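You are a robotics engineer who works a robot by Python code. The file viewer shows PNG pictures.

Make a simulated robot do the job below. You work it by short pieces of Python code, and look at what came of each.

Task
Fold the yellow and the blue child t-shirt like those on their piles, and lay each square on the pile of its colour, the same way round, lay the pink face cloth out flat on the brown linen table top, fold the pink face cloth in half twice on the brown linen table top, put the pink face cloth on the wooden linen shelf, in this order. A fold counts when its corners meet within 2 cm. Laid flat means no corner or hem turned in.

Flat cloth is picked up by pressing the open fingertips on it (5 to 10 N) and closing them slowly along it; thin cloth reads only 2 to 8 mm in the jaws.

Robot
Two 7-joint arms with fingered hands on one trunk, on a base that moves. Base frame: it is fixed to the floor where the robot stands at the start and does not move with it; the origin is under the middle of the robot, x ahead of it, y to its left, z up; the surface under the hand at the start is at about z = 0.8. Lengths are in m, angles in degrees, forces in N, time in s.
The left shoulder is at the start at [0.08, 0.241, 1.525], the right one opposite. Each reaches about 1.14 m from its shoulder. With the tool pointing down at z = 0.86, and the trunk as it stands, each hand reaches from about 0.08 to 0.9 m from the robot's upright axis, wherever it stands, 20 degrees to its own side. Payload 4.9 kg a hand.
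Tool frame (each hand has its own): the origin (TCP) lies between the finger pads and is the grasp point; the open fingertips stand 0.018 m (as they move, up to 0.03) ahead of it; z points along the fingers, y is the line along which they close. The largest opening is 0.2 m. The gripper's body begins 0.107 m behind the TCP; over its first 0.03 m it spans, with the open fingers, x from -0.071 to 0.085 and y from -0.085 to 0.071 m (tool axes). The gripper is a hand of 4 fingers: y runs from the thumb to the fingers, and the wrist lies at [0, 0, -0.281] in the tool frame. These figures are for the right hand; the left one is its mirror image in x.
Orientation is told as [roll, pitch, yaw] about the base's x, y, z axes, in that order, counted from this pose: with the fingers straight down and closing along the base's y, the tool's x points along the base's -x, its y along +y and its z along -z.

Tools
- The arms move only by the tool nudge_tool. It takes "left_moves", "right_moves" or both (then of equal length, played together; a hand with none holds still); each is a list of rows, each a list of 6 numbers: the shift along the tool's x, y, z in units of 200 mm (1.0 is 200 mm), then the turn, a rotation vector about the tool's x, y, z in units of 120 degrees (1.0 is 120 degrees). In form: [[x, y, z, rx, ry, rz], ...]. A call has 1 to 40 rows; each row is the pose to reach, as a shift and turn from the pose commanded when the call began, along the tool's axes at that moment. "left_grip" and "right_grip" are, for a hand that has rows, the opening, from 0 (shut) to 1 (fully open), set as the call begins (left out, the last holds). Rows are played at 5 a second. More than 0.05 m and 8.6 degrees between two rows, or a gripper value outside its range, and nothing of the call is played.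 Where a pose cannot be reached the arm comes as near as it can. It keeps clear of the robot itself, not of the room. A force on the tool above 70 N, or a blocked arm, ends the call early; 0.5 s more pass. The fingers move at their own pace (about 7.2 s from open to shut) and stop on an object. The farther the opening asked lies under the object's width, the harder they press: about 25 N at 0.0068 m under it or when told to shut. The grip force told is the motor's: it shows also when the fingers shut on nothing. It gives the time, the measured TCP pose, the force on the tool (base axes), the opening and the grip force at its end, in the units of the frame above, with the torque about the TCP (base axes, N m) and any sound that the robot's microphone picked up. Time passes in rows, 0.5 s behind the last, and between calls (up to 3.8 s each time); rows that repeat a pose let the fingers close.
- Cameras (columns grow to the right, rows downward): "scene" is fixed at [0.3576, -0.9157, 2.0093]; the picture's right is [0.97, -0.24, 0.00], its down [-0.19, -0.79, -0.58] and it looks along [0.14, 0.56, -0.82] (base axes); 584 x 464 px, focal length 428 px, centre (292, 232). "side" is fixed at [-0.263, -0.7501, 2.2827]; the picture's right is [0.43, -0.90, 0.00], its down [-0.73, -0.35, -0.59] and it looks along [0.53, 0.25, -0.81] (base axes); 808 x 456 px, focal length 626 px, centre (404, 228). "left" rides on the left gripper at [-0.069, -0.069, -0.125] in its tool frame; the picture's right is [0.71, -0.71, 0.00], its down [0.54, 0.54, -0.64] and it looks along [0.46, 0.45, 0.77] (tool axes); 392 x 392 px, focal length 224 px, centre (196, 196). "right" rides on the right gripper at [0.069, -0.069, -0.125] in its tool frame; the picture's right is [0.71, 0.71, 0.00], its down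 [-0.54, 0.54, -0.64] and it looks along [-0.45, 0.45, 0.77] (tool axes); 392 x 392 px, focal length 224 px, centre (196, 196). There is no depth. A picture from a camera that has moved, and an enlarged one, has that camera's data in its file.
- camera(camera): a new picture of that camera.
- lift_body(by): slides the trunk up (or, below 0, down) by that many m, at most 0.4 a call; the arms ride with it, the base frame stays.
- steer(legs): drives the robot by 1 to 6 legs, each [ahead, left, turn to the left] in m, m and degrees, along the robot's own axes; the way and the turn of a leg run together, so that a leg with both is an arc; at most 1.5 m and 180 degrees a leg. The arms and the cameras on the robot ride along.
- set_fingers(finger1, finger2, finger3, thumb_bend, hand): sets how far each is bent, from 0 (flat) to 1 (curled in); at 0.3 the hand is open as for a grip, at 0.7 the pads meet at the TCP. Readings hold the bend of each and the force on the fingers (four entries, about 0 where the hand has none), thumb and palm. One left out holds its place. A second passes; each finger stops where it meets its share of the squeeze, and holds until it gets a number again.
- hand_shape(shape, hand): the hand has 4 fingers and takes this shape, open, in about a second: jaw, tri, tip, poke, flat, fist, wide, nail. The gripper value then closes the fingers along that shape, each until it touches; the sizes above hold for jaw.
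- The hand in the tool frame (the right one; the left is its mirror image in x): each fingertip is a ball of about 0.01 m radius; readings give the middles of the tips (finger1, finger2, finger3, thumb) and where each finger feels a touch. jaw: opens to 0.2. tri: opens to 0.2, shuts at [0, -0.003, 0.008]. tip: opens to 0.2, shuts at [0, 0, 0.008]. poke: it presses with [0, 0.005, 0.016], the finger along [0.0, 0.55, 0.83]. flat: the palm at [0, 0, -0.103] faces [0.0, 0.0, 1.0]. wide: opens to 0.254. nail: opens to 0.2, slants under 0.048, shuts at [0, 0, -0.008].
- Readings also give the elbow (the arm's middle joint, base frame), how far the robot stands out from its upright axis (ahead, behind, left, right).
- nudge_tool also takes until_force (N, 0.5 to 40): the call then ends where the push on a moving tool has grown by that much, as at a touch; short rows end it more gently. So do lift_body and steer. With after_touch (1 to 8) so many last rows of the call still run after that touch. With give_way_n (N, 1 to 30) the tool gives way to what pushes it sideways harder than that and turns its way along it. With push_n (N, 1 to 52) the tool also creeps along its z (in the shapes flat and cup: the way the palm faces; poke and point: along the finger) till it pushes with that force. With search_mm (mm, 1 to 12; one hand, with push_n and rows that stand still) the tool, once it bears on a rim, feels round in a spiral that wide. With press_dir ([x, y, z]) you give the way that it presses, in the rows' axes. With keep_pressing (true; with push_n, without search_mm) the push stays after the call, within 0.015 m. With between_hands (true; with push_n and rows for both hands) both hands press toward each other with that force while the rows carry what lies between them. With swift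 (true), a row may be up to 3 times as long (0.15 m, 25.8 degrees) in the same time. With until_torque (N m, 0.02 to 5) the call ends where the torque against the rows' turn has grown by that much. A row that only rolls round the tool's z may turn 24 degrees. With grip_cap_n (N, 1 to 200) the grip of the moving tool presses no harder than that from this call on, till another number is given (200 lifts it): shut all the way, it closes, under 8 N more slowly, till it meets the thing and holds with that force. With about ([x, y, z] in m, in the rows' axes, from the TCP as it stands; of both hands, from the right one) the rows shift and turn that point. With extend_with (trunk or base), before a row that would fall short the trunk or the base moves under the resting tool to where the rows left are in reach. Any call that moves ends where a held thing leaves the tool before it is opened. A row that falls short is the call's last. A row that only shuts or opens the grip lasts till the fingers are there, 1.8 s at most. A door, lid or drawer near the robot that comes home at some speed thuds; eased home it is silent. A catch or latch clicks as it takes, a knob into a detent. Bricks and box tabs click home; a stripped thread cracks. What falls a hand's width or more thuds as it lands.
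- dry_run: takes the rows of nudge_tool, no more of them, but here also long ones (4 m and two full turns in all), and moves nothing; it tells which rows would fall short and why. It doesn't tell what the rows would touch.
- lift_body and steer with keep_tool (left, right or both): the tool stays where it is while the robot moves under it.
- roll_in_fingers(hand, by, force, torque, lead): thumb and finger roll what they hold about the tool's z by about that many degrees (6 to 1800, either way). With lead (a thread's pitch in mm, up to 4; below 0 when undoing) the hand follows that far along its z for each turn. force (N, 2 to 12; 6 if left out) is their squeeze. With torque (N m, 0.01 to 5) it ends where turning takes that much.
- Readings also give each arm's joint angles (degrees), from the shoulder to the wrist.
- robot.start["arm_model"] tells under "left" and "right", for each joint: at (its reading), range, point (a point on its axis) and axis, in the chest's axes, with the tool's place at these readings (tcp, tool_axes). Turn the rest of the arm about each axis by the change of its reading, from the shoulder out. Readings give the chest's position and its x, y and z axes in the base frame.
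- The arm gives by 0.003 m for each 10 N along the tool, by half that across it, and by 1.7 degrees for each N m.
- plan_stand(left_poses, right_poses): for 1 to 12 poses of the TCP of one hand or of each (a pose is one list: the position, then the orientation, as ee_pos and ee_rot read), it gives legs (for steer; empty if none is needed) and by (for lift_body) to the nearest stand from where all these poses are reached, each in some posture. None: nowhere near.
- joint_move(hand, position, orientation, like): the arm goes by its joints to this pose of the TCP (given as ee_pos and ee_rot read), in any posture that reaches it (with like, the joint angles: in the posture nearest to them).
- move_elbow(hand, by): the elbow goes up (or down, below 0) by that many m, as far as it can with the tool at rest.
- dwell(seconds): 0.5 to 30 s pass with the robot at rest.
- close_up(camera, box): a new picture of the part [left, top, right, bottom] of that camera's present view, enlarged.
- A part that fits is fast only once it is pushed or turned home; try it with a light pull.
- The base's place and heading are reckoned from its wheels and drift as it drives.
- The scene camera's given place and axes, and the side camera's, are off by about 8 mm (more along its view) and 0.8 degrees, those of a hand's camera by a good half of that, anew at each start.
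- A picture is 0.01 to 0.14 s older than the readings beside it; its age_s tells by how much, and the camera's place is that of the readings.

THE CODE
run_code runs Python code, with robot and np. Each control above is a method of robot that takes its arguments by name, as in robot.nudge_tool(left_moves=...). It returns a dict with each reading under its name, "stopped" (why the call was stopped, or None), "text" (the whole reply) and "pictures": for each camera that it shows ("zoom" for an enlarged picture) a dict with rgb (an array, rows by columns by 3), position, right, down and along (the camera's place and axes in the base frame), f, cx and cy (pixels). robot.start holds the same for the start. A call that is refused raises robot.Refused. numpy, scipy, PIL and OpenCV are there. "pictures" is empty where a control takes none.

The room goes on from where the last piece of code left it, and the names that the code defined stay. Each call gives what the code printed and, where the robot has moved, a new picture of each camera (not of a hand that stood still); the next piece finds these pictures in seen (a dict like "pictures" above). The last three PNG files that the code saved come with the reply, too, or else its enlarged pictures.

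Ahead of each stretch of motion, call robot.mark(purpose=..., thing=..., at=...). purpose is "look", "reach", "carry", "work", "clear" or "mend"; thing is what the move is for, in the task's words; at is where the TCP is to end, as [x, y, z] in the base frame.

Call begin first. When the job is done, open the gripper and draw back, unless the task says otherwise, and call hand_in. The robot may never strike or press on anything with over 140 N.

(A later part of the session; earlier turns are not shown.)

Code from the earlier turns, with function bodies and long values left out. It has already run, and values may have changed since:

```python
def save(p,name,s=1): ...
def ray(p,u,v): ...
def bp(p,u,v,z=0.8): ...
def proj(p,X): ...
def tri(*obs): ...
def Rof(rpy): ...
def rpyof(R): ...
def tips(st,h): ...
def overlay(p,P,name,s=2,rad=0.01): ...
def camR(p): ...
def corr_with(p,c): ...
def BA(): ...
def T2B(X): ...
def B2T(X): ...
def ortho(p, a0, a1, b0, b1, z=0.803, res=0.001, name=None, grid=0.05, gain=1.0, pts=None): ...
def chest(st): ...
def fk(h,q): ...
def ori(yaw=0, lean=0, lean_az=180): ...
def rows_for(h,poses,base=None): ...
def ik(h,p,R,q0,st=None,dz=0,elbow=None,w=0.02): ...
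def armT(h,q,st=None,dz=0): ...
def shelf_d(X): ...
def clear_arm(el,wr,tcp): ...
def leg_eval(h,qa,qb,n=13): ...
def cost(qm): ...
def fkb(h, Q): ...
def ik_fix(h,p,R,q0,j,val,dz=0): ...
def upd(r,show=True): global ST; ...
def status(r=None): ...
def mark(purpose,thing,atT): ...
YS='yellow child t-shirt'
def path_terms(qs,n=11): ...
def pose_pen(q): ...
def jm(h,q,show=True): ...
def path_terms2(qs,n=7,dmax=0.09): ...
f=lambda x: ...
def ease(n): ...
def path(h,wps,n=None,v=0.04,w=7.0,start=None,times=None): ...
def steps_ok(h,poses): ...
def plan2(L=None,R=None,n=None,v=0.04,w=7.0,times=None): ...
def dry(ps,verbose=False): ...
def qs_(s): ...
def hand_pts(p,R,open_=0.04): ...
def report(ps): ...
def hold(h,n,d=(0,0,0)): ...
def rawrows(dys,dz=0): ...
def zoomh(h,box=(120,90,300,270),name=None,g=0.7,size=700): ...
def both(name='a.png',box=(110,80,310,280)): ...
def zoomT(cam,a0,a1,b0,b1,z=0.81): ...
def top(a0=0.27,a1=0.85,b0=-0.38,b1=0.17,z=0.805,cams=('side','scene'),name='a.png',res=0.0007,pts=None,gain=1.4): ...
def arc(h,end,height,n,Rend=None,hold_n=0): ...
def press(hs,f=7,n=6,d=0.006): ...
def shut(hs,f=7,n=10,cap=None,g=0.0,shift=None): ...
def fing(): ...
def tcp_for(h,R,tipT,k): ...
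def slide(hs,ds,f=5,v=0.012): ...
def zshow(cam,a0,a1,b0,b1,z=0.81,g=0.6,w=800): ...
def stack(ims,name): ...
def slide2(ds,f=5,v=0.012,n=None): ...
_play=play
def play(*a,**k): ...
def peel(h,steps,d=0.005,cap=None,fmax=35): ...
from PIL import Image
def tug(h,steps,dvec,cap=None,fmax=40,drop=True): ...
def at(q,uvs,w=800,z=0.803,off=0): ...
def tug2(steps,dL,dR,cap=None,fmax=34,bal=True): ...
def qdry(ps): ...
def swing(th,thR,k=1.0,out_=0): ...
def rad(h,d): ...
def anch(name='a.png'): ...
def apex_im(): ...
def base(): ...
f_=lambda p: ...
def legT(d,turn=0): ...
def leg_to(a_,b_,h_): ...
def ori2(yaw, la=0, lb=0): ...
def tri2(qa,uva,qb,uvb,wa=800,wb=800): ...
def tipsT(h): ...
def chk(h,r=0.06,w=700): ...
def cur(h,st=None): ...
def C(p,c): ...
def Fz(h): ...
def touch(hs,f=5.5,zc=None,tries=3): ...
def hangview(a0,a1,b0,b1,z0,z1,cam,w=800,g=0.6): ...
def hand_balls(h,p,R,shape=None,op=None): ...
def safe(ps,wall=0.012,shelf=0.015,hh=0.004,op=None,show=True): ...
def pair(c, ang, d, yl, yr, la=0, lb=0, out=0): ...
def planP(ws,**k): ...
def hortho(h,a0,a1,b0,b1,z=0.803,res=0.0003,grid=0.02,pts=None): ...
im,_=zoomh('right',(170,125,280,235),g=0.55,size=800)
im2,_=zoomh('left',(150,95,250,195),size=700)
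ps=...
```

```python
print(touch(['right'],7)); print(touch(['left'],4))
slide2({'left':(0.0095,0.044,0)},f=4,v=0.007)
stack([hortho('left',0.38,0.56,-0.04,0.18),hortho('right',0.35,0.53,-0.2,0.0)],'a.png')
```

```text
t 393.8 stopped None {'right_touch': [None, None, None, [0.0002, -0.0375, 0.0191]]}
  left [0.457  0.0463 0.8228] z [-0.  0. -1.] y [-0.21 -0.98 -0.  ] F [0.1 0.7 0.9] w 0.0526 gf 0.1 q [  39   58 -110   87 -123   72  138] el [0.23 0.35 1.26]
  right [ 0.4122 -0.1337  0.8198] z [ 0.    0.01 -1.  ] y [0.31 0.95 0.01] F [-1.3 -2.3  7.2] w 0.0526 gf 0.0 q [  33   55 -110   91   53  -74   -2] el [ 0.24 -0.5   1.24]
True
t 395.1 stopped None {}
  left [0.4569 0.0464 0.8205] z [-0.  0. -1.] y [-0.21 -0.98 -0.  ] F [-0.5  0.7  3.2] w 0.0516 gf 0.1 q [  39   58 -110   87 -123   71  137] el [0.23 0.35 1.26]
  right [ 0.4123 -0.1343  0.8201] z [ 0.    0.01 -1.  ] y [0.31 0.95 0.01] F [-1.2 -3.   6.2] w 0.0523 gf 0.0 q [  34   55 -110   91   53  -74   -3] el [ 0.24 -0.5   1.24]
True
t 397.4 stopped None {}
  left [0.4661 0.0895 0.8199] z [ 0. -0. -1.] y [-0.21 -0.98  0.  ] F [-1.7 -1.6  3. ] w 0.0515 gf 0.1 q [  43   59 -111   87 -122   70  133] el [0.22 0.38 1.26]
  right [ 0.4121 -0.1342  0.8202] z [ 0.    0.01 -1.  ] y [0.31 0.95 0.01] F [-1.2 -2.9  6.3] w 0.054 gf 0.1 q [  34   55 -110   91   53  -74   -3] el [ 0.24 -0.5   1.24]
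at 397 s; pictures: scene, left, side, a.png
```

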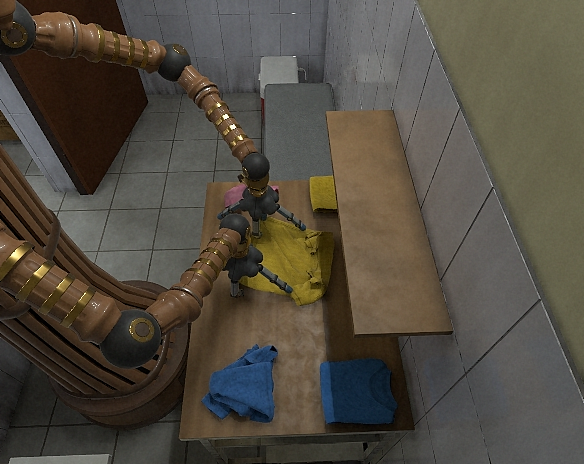

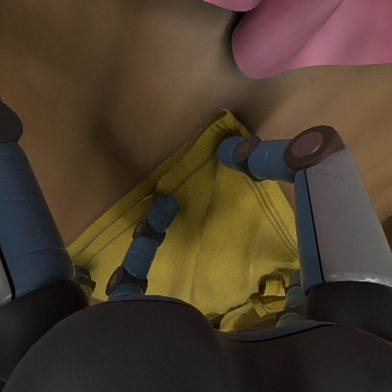

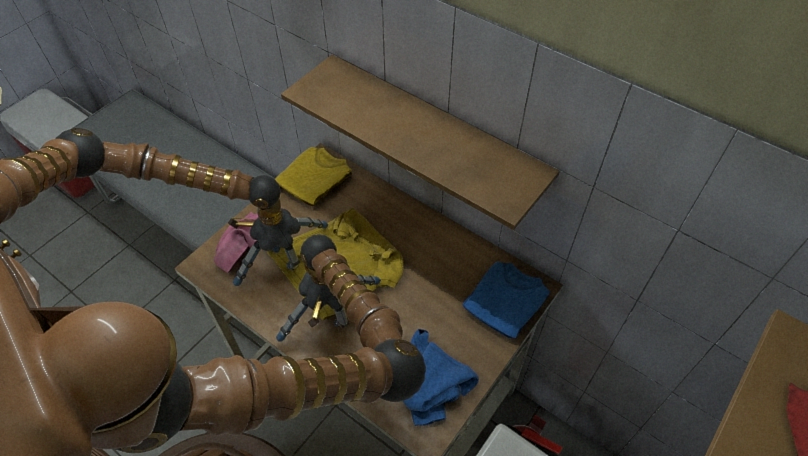

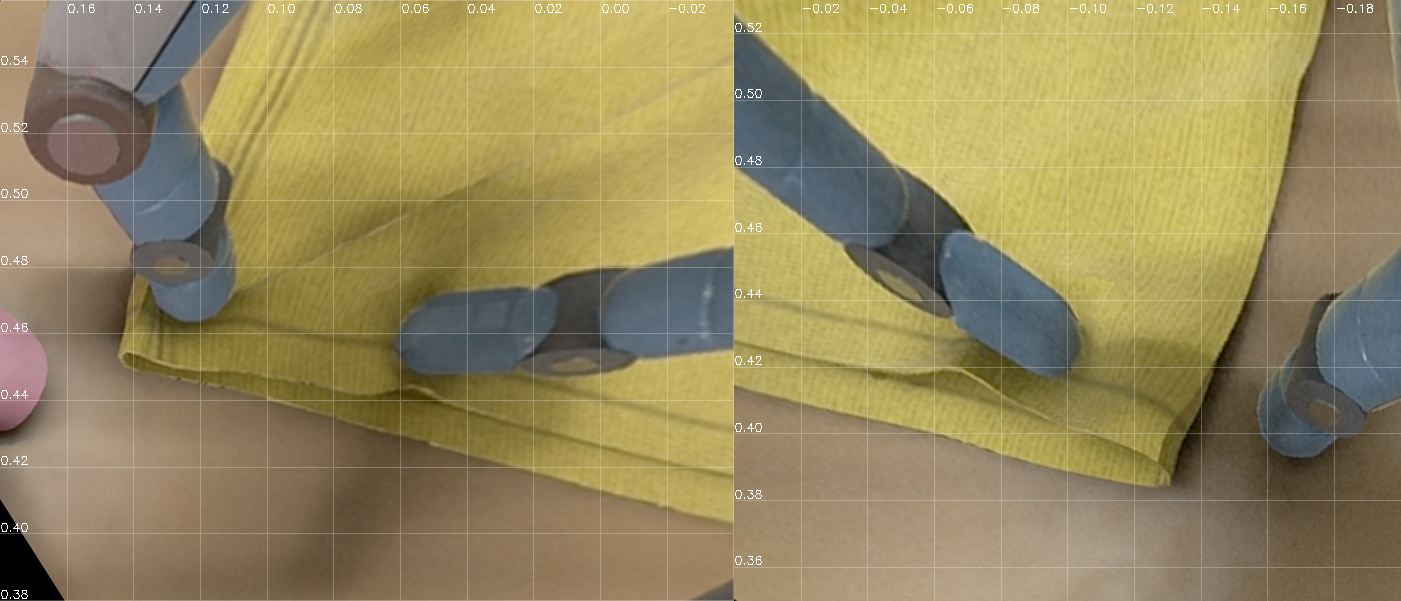

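```python
slide2({'left':(0.002,0.010,0)},f=4,v=0.005)
mark('reach',YS,(0.425,-0.09,0.821))
play(safe(plan2(R=[((0.413,-0.130,0.830),ori(-18)),((0.418,-0.116,0.830),ori(-18)),((0.419,-0.114,0.8225),ori(-18))],n=6)),show=False)
print(touch(['right'],5.5))
im0=hortho('right',0.35,0.53,-0.2,0.0)
shut(['right'],5.5,n=12,cap=7,shift={'right':(0.007,0.022,0)}); fing()
play({'right':hold('right',3,(0,0,0.015))},check=False)
im,_=zoomh('right',(110,80,310,280),g=0.55,size=600)
stack([im0,im],'a.png')
```

```text
t 398.9 stopped None {}
  left [0.4678 0.0989 0.8204] z [ 0. -0. -1.] y [-0.21 -0.98  0.  ] F [-1.9 -2.2  4.5] w 0.0529 gf 0.1 q [  44   60 -112   87 -122   70  132] el [0.21 0.38 1.26]
  right [ 0.4123 -0.1337  0.8206] z [ 0.    0.01 -1.  ] y [0.31 0.95 0.01] F [-0.8 -1.8  7.1] w 0.0518 gf 0.1 q [  34   55 -110   91   53  -74   -3] el [ 0.24 -0.5   1.24]
right 6 rows; wall gap 0.305 shelf gap 0.222 zmin 0.804
hand-hand gap 0.036
t 401.6 stopped None {}
  left [0.4682 0.1003 0.8203] z [ 0.01 -0.   -1.  ] y [-0.21 -0.98  0.  ] F [-1.  -0.7  4.3] w 0.0514 gf 0.1 q [  44   60 -112   87 -122   70  132] el [0.21 0.38 1.26]
  right [ 0.4187 -0.1136  0.8205] z [-0. -0. -1.] y [ 0.31  0.95 -0.  ] F [-1.1 -2.1  6.1] w 0.0514 gf 0.0 q [  30   55 -108   88   54  -75   -2] el [ 0.25 -0.47  1.24]
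True
t 404.6 stopped None {}
  left [0.4682 0.1001 0.8203] z [ 0.01 -0.   -1.  ] y [-0.21 -0.98  0.  ] F [-1.  -1.   4.1] w 0.0518 gf 0.1 q [  44   60 -112   87 -122   70  132] el [0.21 0.38 1.26]
  right [ 0.4255 -0.0929  0.8219] z [-0.   -0.01 -1.  ] y [ 0.31  0.95 -0.01] F [-1.6 -2.   5.6] w 0.0 gf 6.5 q [  26   55 -106   86   54  -75   -2] el [ 0.26 -0.45  1.24]
  left ff [0.1, 0.0, 0.1, 0.1, 0.0, 0.0] tips [[-147, 1, -12], [0, 37, 9], [146, 0, -13], [0, -36, 8]]
  right ff [0.0, 0.1, 0.1, 0.0, 0.1, 0.0] tips [[133, 1, -3], [0, 10, 10], [-130, 0, -1], [0, -9, 11]]
t 405.6 stopped None {}
  left [0.4683 0.1004 0.8203] z [ 0.01 -0.   -1.  ] y [-0.21 -0.98  0.  ] F [-1.1 -0.6  4. ] w 0.0523 gf 0.2 q [  44   60 -112   87 -122   70  132] el [0.21 0.38 1.26]
  right [ 0.4255 -0.0932  0.8356] z [-0.   -0.01 -1.  ] y [ 0.31  0.95 -0.01] F [-0.8  0.2 -0.3] w 0.0 gf 6.7 q [  27   55 -105   88   55  -77   -2] el [ 0.26 -0.46  1.24]
at 406 s; pictures: scene, right, left, side, a.png
```

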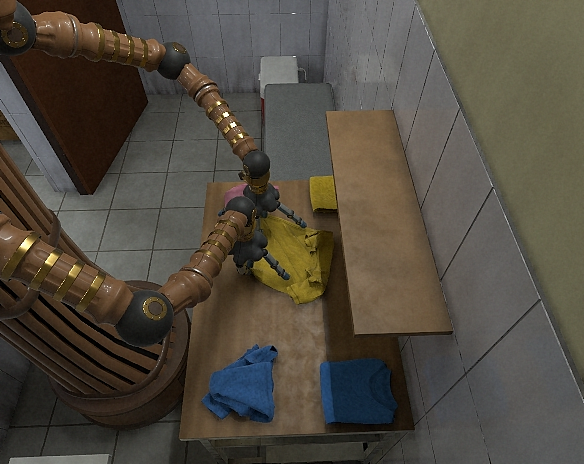

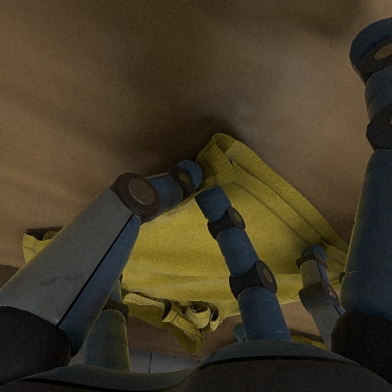

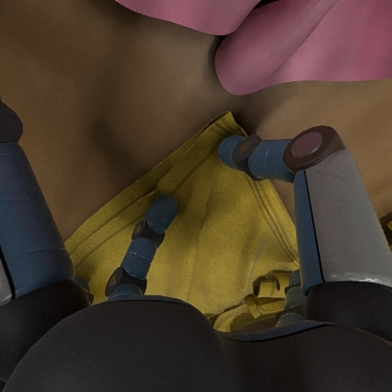

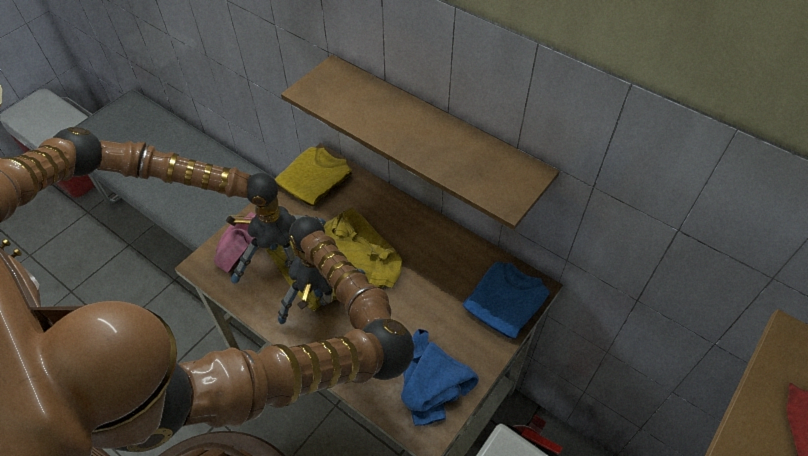

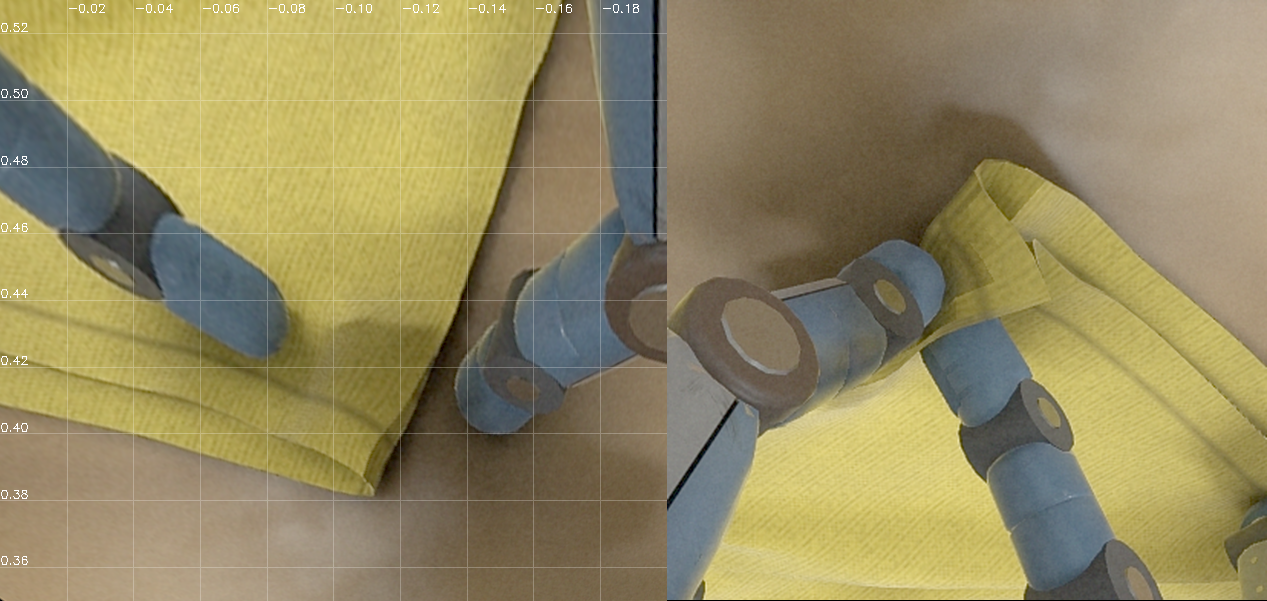

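```python
mark('reach',YS,(0.468,0.10,0.821))
pR=cur('right')[0]
play(safe(plan2(L=[((0.468,0.102,0.830),ori(168)),((0.472,0.116,0.830),ori(168)),((0.472,0.118,0.8225),ori(168))],R=[(pR,ori2(-18,-1,-4)),(pR,ori2(-18,-3,-10)),(pR,ori2(-18,-3,-10))],n=6)),show=False)
print(touch(['left'],5.5))
im0=hortho('left',0.38,0.56,0.0,0.2)
shut(['left'],5.5,n=12,cap=7,shift={'left':(-0.005,-0.022,0)}); fing()
play({'left':hold('left',3,(0,0,0.015))},check=False)
im,_=zoomh('left',(110,80,310,280),size=600)
stack([im0,im],'a.png')
```

```text
left 6 rows; wall gap 0.248 shelf gap 0.170 zmin 0.804
right 6 rows; wall gap 0.299 shelf gap 0.214 zmin 0.816
hand-hand gap 0.029
t 408.6 stopped None {'left_touch': [None, None, None, [0.0023, -0.0303, 0.0164]]}
  left [0.4724 0.118  0.8168] z [-0. -0. -1.] y [-0.2  -0.98  0.  ] F [-0.9 -0.1  1.9] w 0.0502 gf 2.1 q [  45   60 -112   86 -121   69  130] el [0.21 0.39 1.27]
  right [ 0.4259 -0.0927  0.8347] z [ 0.06  0.17 -0.98] y [0.3  0.94 0.18] F [ 0.6 -0.3  1.1] w 0.0 gf 6.8 q [  36   53 -107   93   52  -68   -5] el [ 0.22 -0.5   1.22]
t 409.9 stopped None {'left_touch': [None, None, None, [0.0028, -0.0313, 0.0186]]}
  left [0.4725 0.1182 0.8175] z [-0. -0. -1.] y [-0.2  -0.98  0.  ] F [-1.6  0.4  5.6] w 0.0486 gf 0.9 q [  45   60 -112   86 -121   69  130] el [0.21 0.39 1.27]
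  right [ 0.4257 -0.0928  0.8348] z [ 0.06  0.17 -0.98] y [0.3  0.94 0.18] F [ 0.6 -0.3  1.1] w 0.0 gf 6.8 q [  36   52 -107   93   52  -68   -5] el [ 0.22 -0.5   1.22]
True
t 412.4 stopped None {'left_touch': [[-0.1158, 0.0005, 0.0146], None, None, [-0.0018, -0.0214, 0.0159]]}
  left [0.4675 0.097  0.8156] z [ 0.01  0.   -1.  ] y [-0.2  -0.98 -0.  ] F [0.1 3.2 5.9] w 0.037 gf 7.0 q [  43   59 -111   86 -122   70  133] el [0.21 0.38 1.26]
  right [ 0.4257 -0.0929  0.8348] z [ 0.06  0.17 -0.98] y [0.3  0.94 0.18] F [ 0.6 -0.4  1.1] w 0.0 gf 6.6 q [  36   52 -107   93   52  -68   -5] el [ 0.22 -0.5   1.22]
  left ff [0.3, 0.0, 0.0, 0.0, 3.6, 0.1] tips [[-115, 0, 6], [0, 18, 3], [118, -1, 7], [0, -21, 4]]
  right ff [0.0, 0.0, 0.0, 0.0, 0.0, 0.0] tips [[116, 0, 6], [0, 10, 9], [-124, 1, 3], [0, -9, 11]]
t 413.4 stopped stopped in row 3 (left hand): the held thing left the tool; the commanded pose is now the measured one {}
  left [0.4671 0.0964 0.8283] z [-0. -0. -1.] y [-0.2  -0.98  0.  ] F [-0.6  0.8 -1.4] w 0.0301 gf 0.1 q [  44   60 -111   88 -121   71  133] el [0.22 0.38 1.27]
  right [ 0.4258 -0.0929  0.8349] z [ 0.06  0.17 -0.98] y [0.3  0.94 0.18] F [ 0.6 -0.4  1.1] w 0.0 gf 6.7 q [  36   53 -107   93   52  -68   -5] el [ 0.22 -0.5   1.22]
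Traceback (most recent call last):
  File "code142", line 8, in <module>
    play({'left':hold('left',3,(0,0,0.015))},check=False)
    ~~~~^^^^^^^^^^^^^^^^^^^^^^^^^^^^^^^^^^^^^^^^^^^^^^^^^
  File "code76", line 4, in play
    if r['stopped'] and not k.get('until_force'): raise RuntimeError('stopped: '+r['stopped'])
                                                  ^^^^^^^^^^^^^^^^^^^^^^^^^^^^^^^^^^^^^^^^^^^^
RuntimeError: stopped: stopped in row 3 (left hand): the held thing left the tool; the commanded pose is now the measured one
at 413 s; pictures: scene, right, left, side, 608_zoom.png
```

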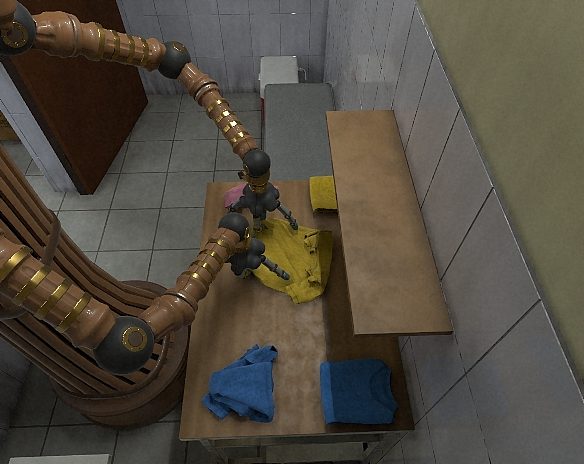

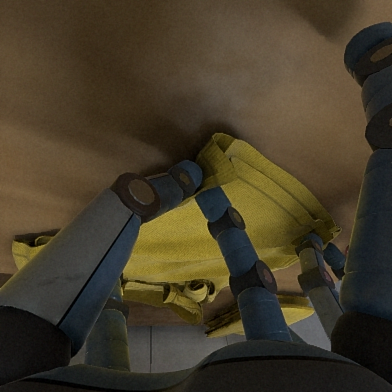

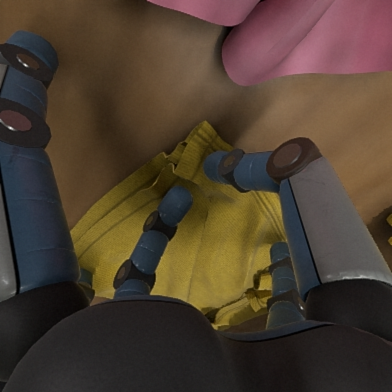

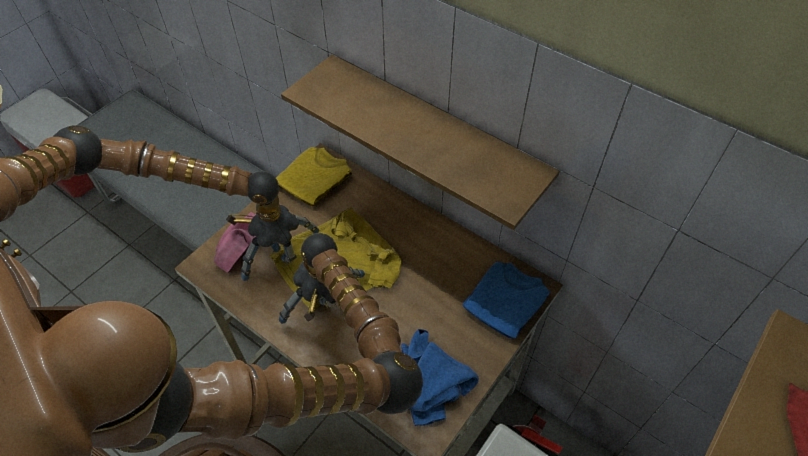

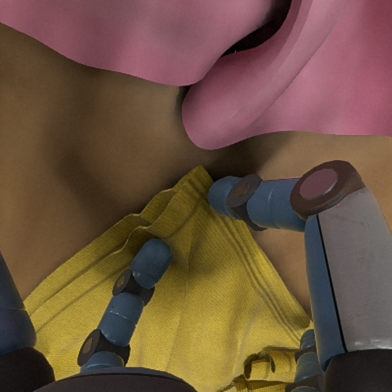

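```python
mark('mend',YS,(0.47,0.105,0.84))
play(plan2(L=[((0.47,0.105,0.84),ori(168))],n=5),lg=0.26); fing()
Image.fromarray(hortho('left',0.38,0.56,-0.02,0.2)).save('a.png')
```

```text
t 414.9 stopped None {}
  left [0.4701 0.105  0.8404] z [-0. -0. -1.] y [-0.2  -0.98  0.  ] F [-0.1 -0.6 -0.8] w 0.0508 gf 0.0 q [  44   61 -111   89 -120   72  133] el [0.21 0.39 1.27]
  right [ 0.4259 -0.0928  0.8347] z [ 0.06  0.17 -0.98] y [0.3  0.94 0.18] F [ 0.7 -0.4  1.1] w 0.0 gf 6.7 q [  36   53 -107   93   52  -68   -5] el [ 0.22 -0.5   1.22]
  left ff [0.1, 0.1, 0.1, 0.1, 0.0, 0.0] tips [[-146, 0, -13], [0, 36, 7], [147, 0, -12], [0, -36, 8]]
  right ff [0.1, 0.0, 0.0, 0.1, 0.0, 0.0] tips [[116, 0, 6], [0, 10, 9], [-124, 1, 3], [0, -9, 11]]
at 415 s; pictures: scene, left, side, a.png
```

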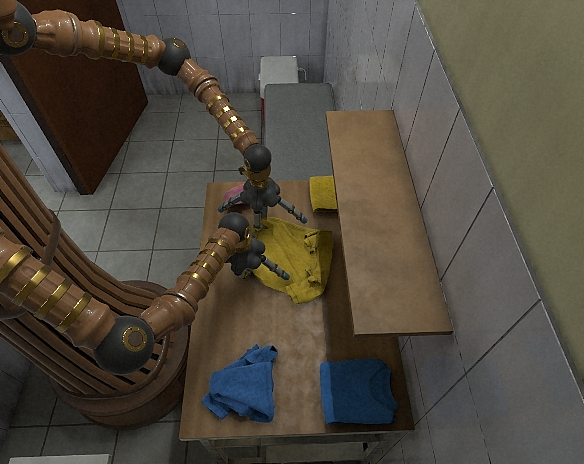

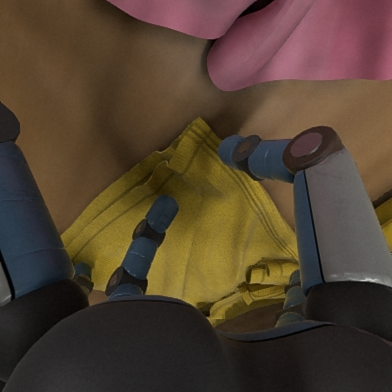

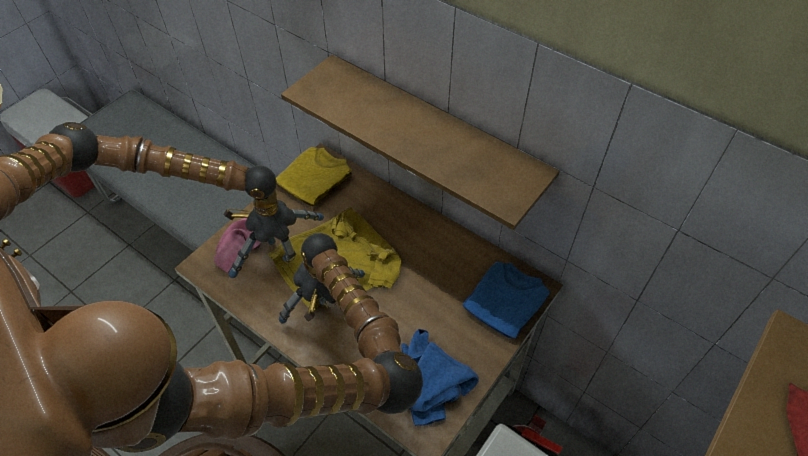

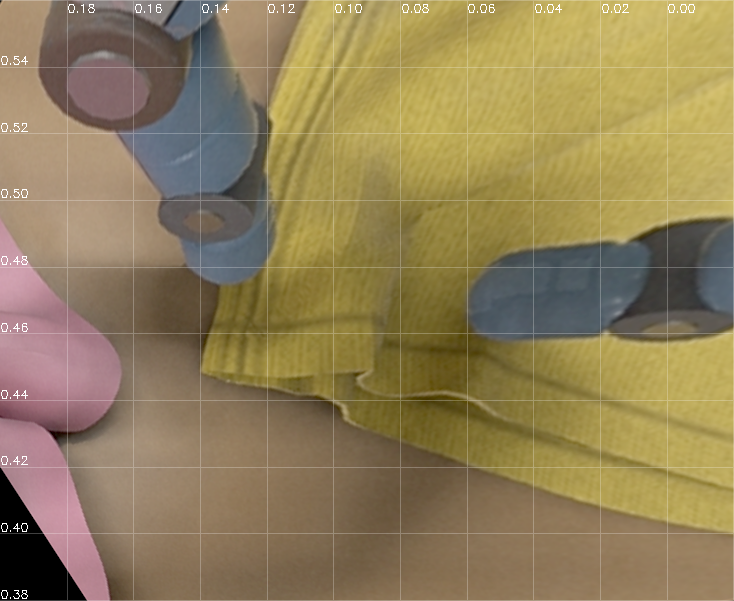

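```python
ZP={'left':0.8204,'right':0.8208}
def pinch(hs,n=12,shift=None,lift=0.015,cap=7,show=True):
    r=shut(hs,0,n=n,cap=cap,shift=shift); fing()
    if lift: _play({h:hold(h,3,(0,0,lift)) for h in hs},check=False,show=show)
mark('reach',YS,(0.4615,0.096,0.821))
play(plan2(L=[((0.4615,0.096,0.828),ori(170)),((0.4615,0.096,ZP['left']),ori(170))],n=6)); fing()
pinch(['left'],shift={'left':(-0.003,-0.016,0)})
im,_=zoomh('left',(110,80,310,280),size=600);im2,_=zoomh('right',(110,80,310,280),g=0.55,size=600)
stack([im,im2],'a.png')
```

```text
t 416.4 stopped None {}
  left [0.4616 0.0956 0.8206] z [ 0. -0. -1.] y [-0.18 -0.98  0.  ] F [-1.9  0.6  1.4] w 0.0509 gf 0.1 q [  44   59 -112   88 -122   70  135] el [0.21 0.39 1.26]
  right [ 0.4259 -0.0928  0.8348] z [ 0.06  0.17 -0.98] y [0.3  0.94 0.18] F [ 0.6 -0.3  1.1] w 0.0 gf 6.7 q [  36   53 -107   93   52  -68   -5] el [ 0.22 -0.5   1.22]
  left ff [0.0, 0.0, 0.1, 0.0, 0.1, 0.0] tips [[-146, 0, -13], [0, 36, 7], [147, 0, -12], [0, -36, 8]]
  right ff [0.0, 0.1, 0.1, 0.0, 0.0, 0.0] tips [[116, 0, 6], [0, 10, 9], [-124, 1, 3], [0, -9, 11]]
t 419.3 stopped None {}
  left [0.4586 0.0798 0.822 ] z [ 0. -0. -1.] y [-0.18 -0.98  0.  ] F [-0.7  1.3  5.2] w 0.0 gf 6.5 q [  43   59 -111   88 -123   71  137] el [0.22 0.38 1.26]
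  right [ 0.4257 -0.0929  0.8348] z [ 0.06  0.17 -0.98] y [0.3  0.94 0.18] F [ 0.6 -0.3  1.1] w 0.0 gf 6.7 q [  36   52 -107   93   52  -68   -5] el [ 0.22 -0.5   1.22]
  left ff [0.0, 0.0, 0.1, 0.0, 0.0, 0.0] tips [[-129, 0, -1], [1, 12, 10], [130, 0, -2], [0, -10, 10]]
  right ff [0.1, 0.1, 0.1, 0.0, 0.0, 0.1] tips [[116, 0, 6], [0, 10, 9], [-124, 1, 3], [0, -9, 11]]
t 420.4 stopped None {}
  left [0.4585 0.0795 0.8346] z [ 0. -0. -1.] y [-0.18 -0.98  0.  ] F [-0.9  0.6 -1.1] w 0.0 gf 7.0 q [  43   60 -111   90 -122   72  137] el [0.21 0.38 1.26]
  right [ 0.4259 -0.093   0.8348] z [ 0.06  0.17 -0.98] y [0.3  0.94 0.18] F [ 0.6 -0.3  1. ] w 0.0 gf 7.1 q [  36   53 -107   93   52  -68   -5] el [ 0.22 -0.5   1.22]
at 420 s; pictures: scene, left, side, a.png
```

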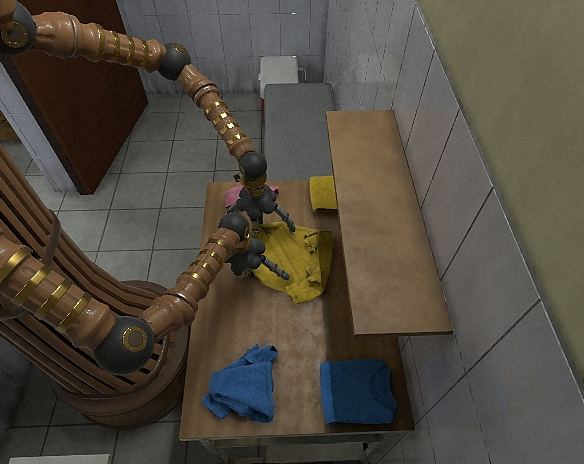

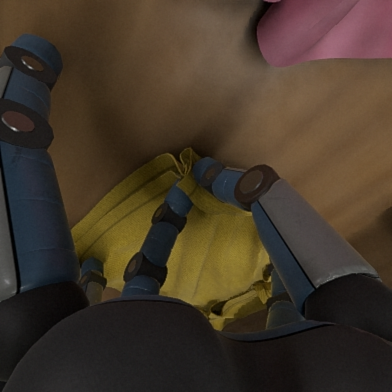

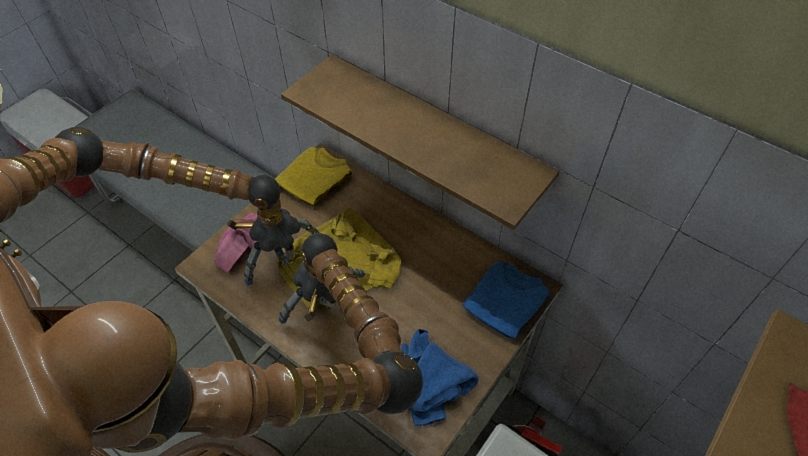

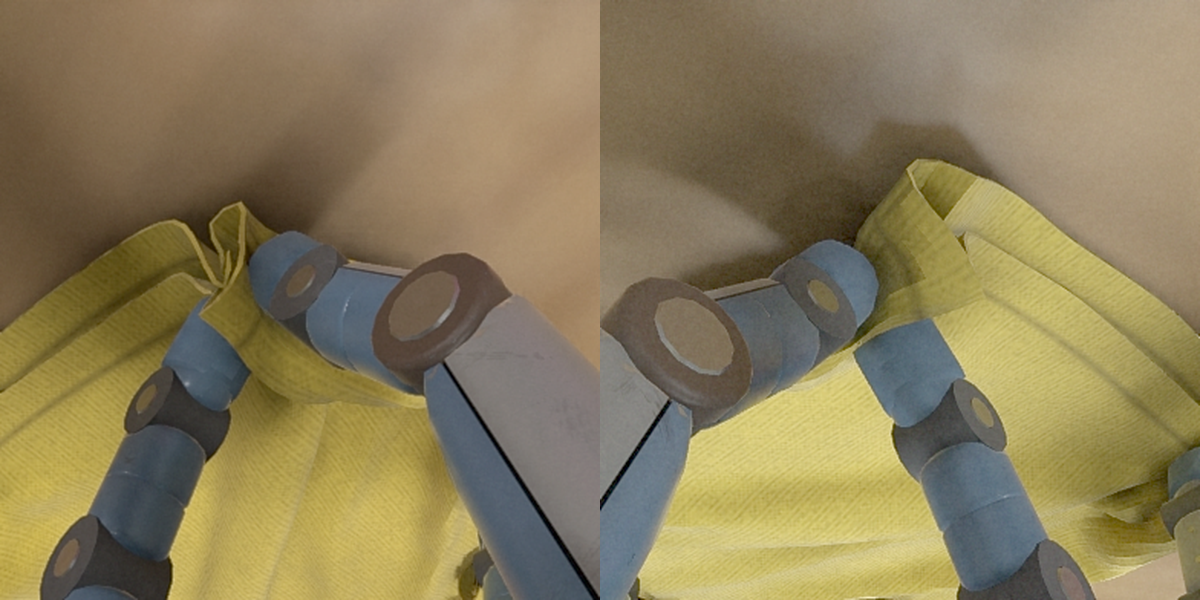

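```python
mark('carry',YS,(0.21,-0.175,0.95))
ws=[pair((0.43,-0.03,0.97),82,0.183,172,-12,-4,0,9),pair((0.33,-0.07,1.2),88,0.19,165,5,0,0,9),pair((0.215,-0.08,1.28),90,0.193,155,20,6,0,9),pair((0.205,-0.08,1.1),90,0.193,150,25,8,0,9),pair((0.215,-0.08,0.97),90,0.193,150,25,10,0,9)]
play(safe(planP(ws,n=36)))
im,q=hangview(0.12,0.3,-0.3,0.12,0.5,0.99,'scene',w=500)
im2,_=zoomh('left',(60,20,330,290),size=560);im3,_=zoomh('right',(60,20,330,290),g=0.55,size=560)
stack([im,im2,im3],'a.png')
```

```text
left 36 rows; wall gap 0.261 shelf gap 0.137 zmin 0.829
right 36 rows; wall gap 0.298 shelf gap 0.152 zmin 0.828
hand-hand gap 0.028
t 428.0 stopped None {}
  left [0.215  0.0155 0.9695] z [-0.17 -0.16 -0.97] y [-0.48 -0.85  0.22] F [-0.2 -0.2  0.3] w 0.0 gf 7.2 q [  56   64 -118  130 -116   80  140] el [0.16 0.46 1.29]
  right [ 0.2151 -0.1764  0.9695] z [-0.17  0.16 -0.97] y [-0.41  0.89  0.22] F [-1.1  0.1  1.8] w 0.0 gf 7.1 q [  55   62 -118  129   63  -81  -34] el [ 0.17 -0.63  1.28]
at 428 s; pictures: scene, right, left, side, a.png
```

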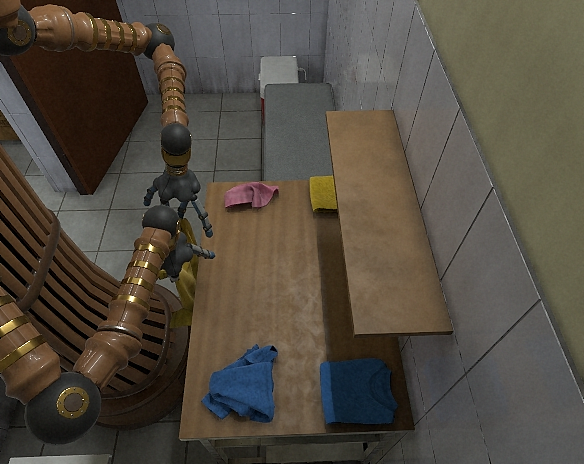

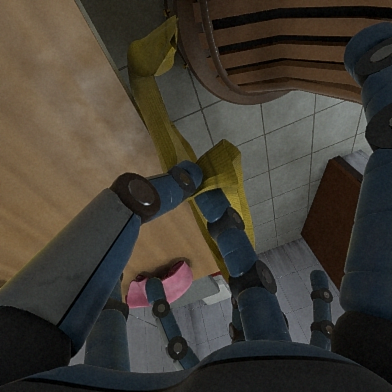

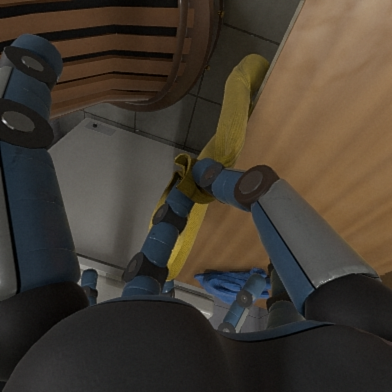

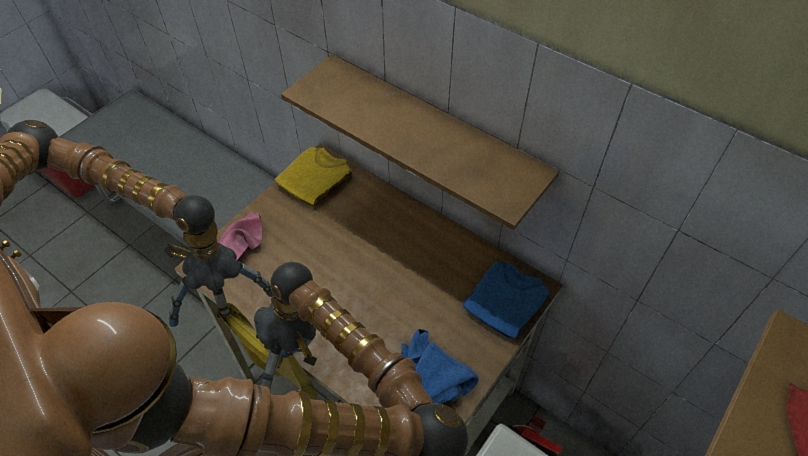

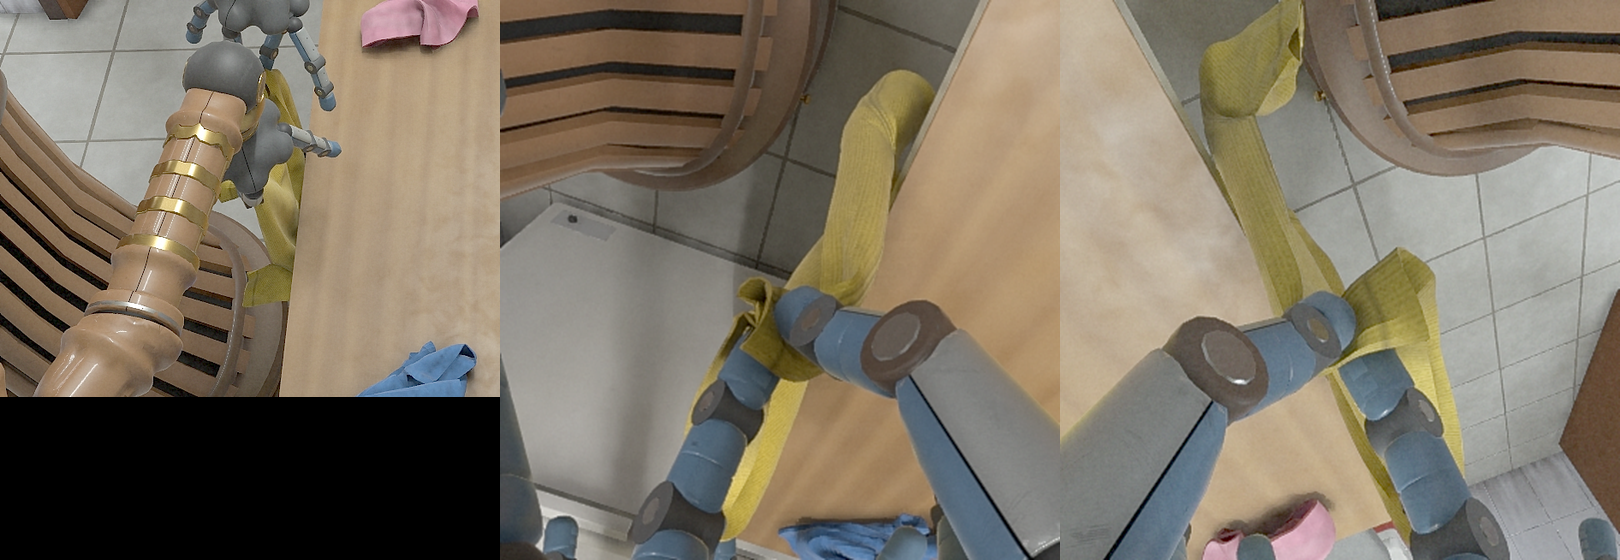

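```python
mark('carry',YS,(0.60,-0.175,0.895))
ws=[pair((0.32,-0.08,0.92),90,0.195,150,25,16,0,9),pair((0.48,-0.08,0.905),90,0.197,148,28,14,0,9),pair((0.595,-0.08,0.895),90,0.197,145,32,3,0,9)]
play(safe(planP(ws,n=20)))
im,q=zshow('side',0.22,0.7,-0.35,0.17,z=0.81); im2,q2=zshow('scene',0.22,0.7,-0.35,0.17,z=0.81,w=700)
stack([im,im2],'a.png')
im2,_=zoomh('left',(0,20,392,330),size=760);im3,_=zoomh('right',(0,20,392,330),g=0.55,size=760)
stack([im2,im3],'b.png')
```

```text
left 20 rows; wall gap 0.148 shelf gap 0.022 zmin 0.876
right 20 rows; wall gap 0.144 shelf gap 0.022 zmin 0.876
hand-hand gap 0.019
t 432.6 stopped None {}
  left [0.5951 0.018  0.896 ] z [-0.05 -0.15 -0.99] y [-0.57 -0.81  0.15] F [-0.  -0.3 -0.6] w 0.0 gf 7.1 q [  27   65  -98   66 -102   69   96] el [0.29 0.3  1.31]
  right [ 0.5953 -0.18    0.8953] z [-0.05  0.15 -0.99] y [-0.52  0.84  0.16] F [-2.   1.8  0.4] w 0.0 gf 6.8 q [ 26  64 -96  65  77 -70 -81] el [ 0.29 -0.47  1.3 ]
at 433 s; pictures: scene, right, left, side, a.png, b.png
```

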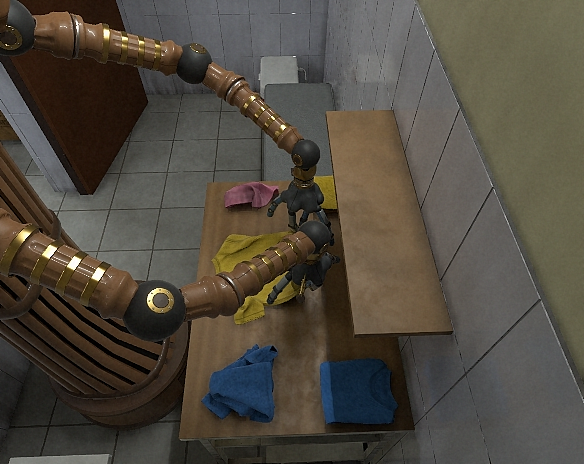

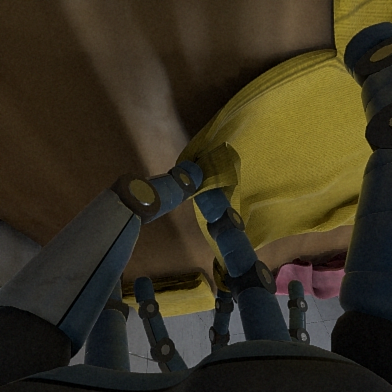

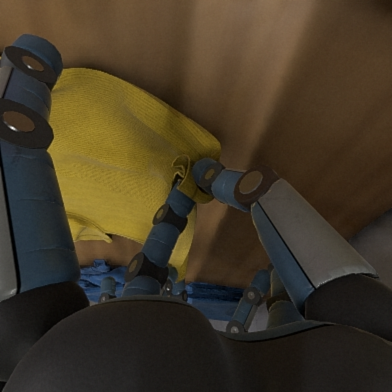

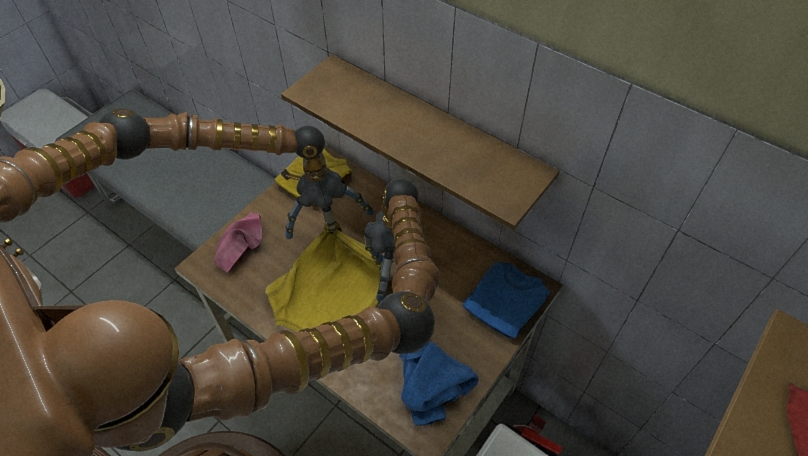

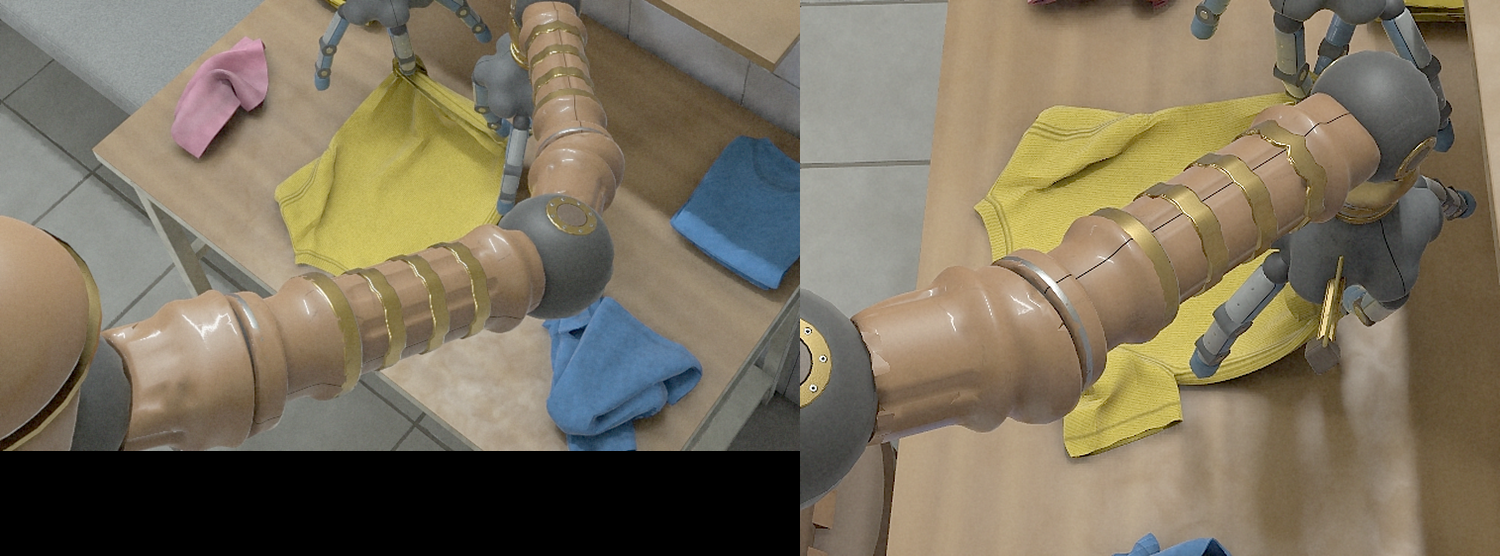

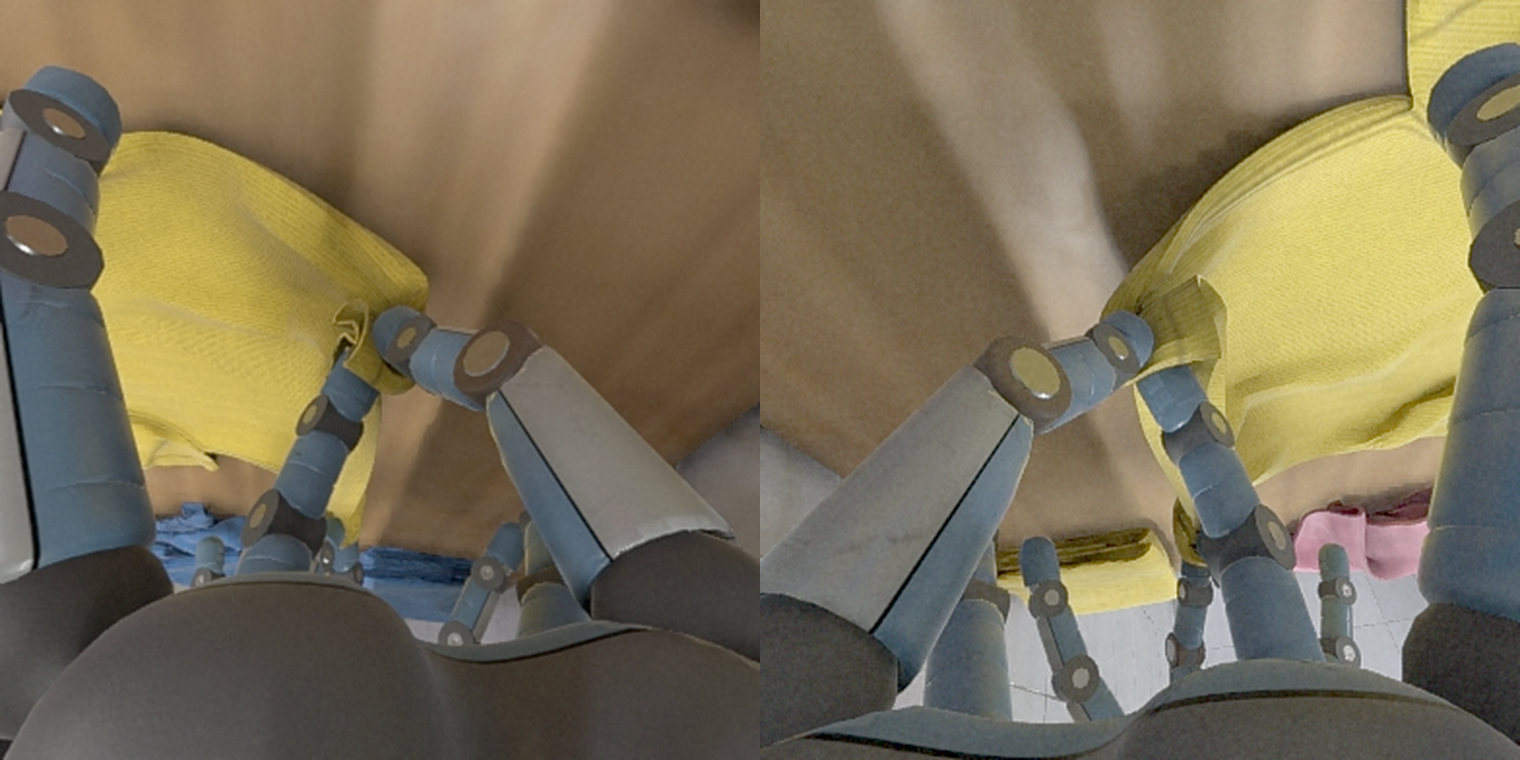

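```python
mark('carry',YS,(0.70,-0.178,0.85))
ws=[pair((0.655,-0.08,0.878),90,0.197,145,32,-6,0,8),pair((0.70,-0.08,0.85),90,0.199,148,30,-8,0,6)]
play(safe(planP(ws,n=9)))
im2,_=zoomh('left',(0,20,392,330),size=760);im3,_=zoomh('right',(0,20,392,330),g=0.55,size=760)
stack([im2,im3],'b.png')
im,q=zshow('side',0.45,0.8,-0.25,0.1,z=0.81); im2,q2=zshow('scene',0.45,0.8,-0.25,0.1,z=0.81,w=700)
stack([im,im2],'a.png')
```

```text
left 9 rows; wall gap 0.042 shelf gap 0.004 zmin 0.821
Traceback (most recent call last):
  File "code147", line 4, in <module>
    play(safe(planP(ws,n=9)))
         ~~~~^^^^^^^^^^^^^^^
  File "code131", line 19, in safe
    assert w>wall and s>shelf
           ^^^^^^^^^^^^^^^^^^
AssertionError
at 433 s; pictures: none, as the robot has not moved
```

```python
ws=[pair((0.655,-0.08,0.876),90,0.197,145,32,-10,0,8),pair((0.70,-0.08,0.848),90,0.199,148,30,-11,0,7)]
play(safe(planP(ws,n=9),shelf=0.012))
im2,_=zoomh('left',(0,20,392,330),size=760);im3,_=zoomh('right',(0,20,392,330),g=0.55,size=760)
stack([im2,im3],'b.png')
im,q=zshow('side',0.45,0.8,-0.25,0.1,z=0.81); im2,q2=zshow('scene',0.45,0.8,-0.25,0.1,z=0.81,w=700)
stack([im,im2],'a.png')
```

```text
left 9 rows; wall gap 0.044 shelf gap 0.019 zmin 0.811
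right 9 rows; wall gap 0.041 shelf gap 0.019 zmin 0.811
hand-hand gap 0.021
t 436.5 stopped None {}
  left [0.7007 0.0195 0.8476] z [ 0.19 -0.12 -0.97] y [-0.53 -0.85  0.  ] F [-0.6 -0.9 -1.1] w 0.0 gf 7.0 q [  16   63  -96   45 -107   54   92] el [0.3  0.22 1.3 ]
  right [ 0.6999 -0.1791  0.8481] z [ 0.19  0.13 -0.97] y [-0.5   0.87  0.01] F [-2.   0.3 -1.5] w 0.0 gf 6.6 q [ 16  62 -94  46  71 -55 -86] el [ 0.31 -0.4   1.29]
at 437 s; pictures: scene, right, left, side, b.png, a.png
```

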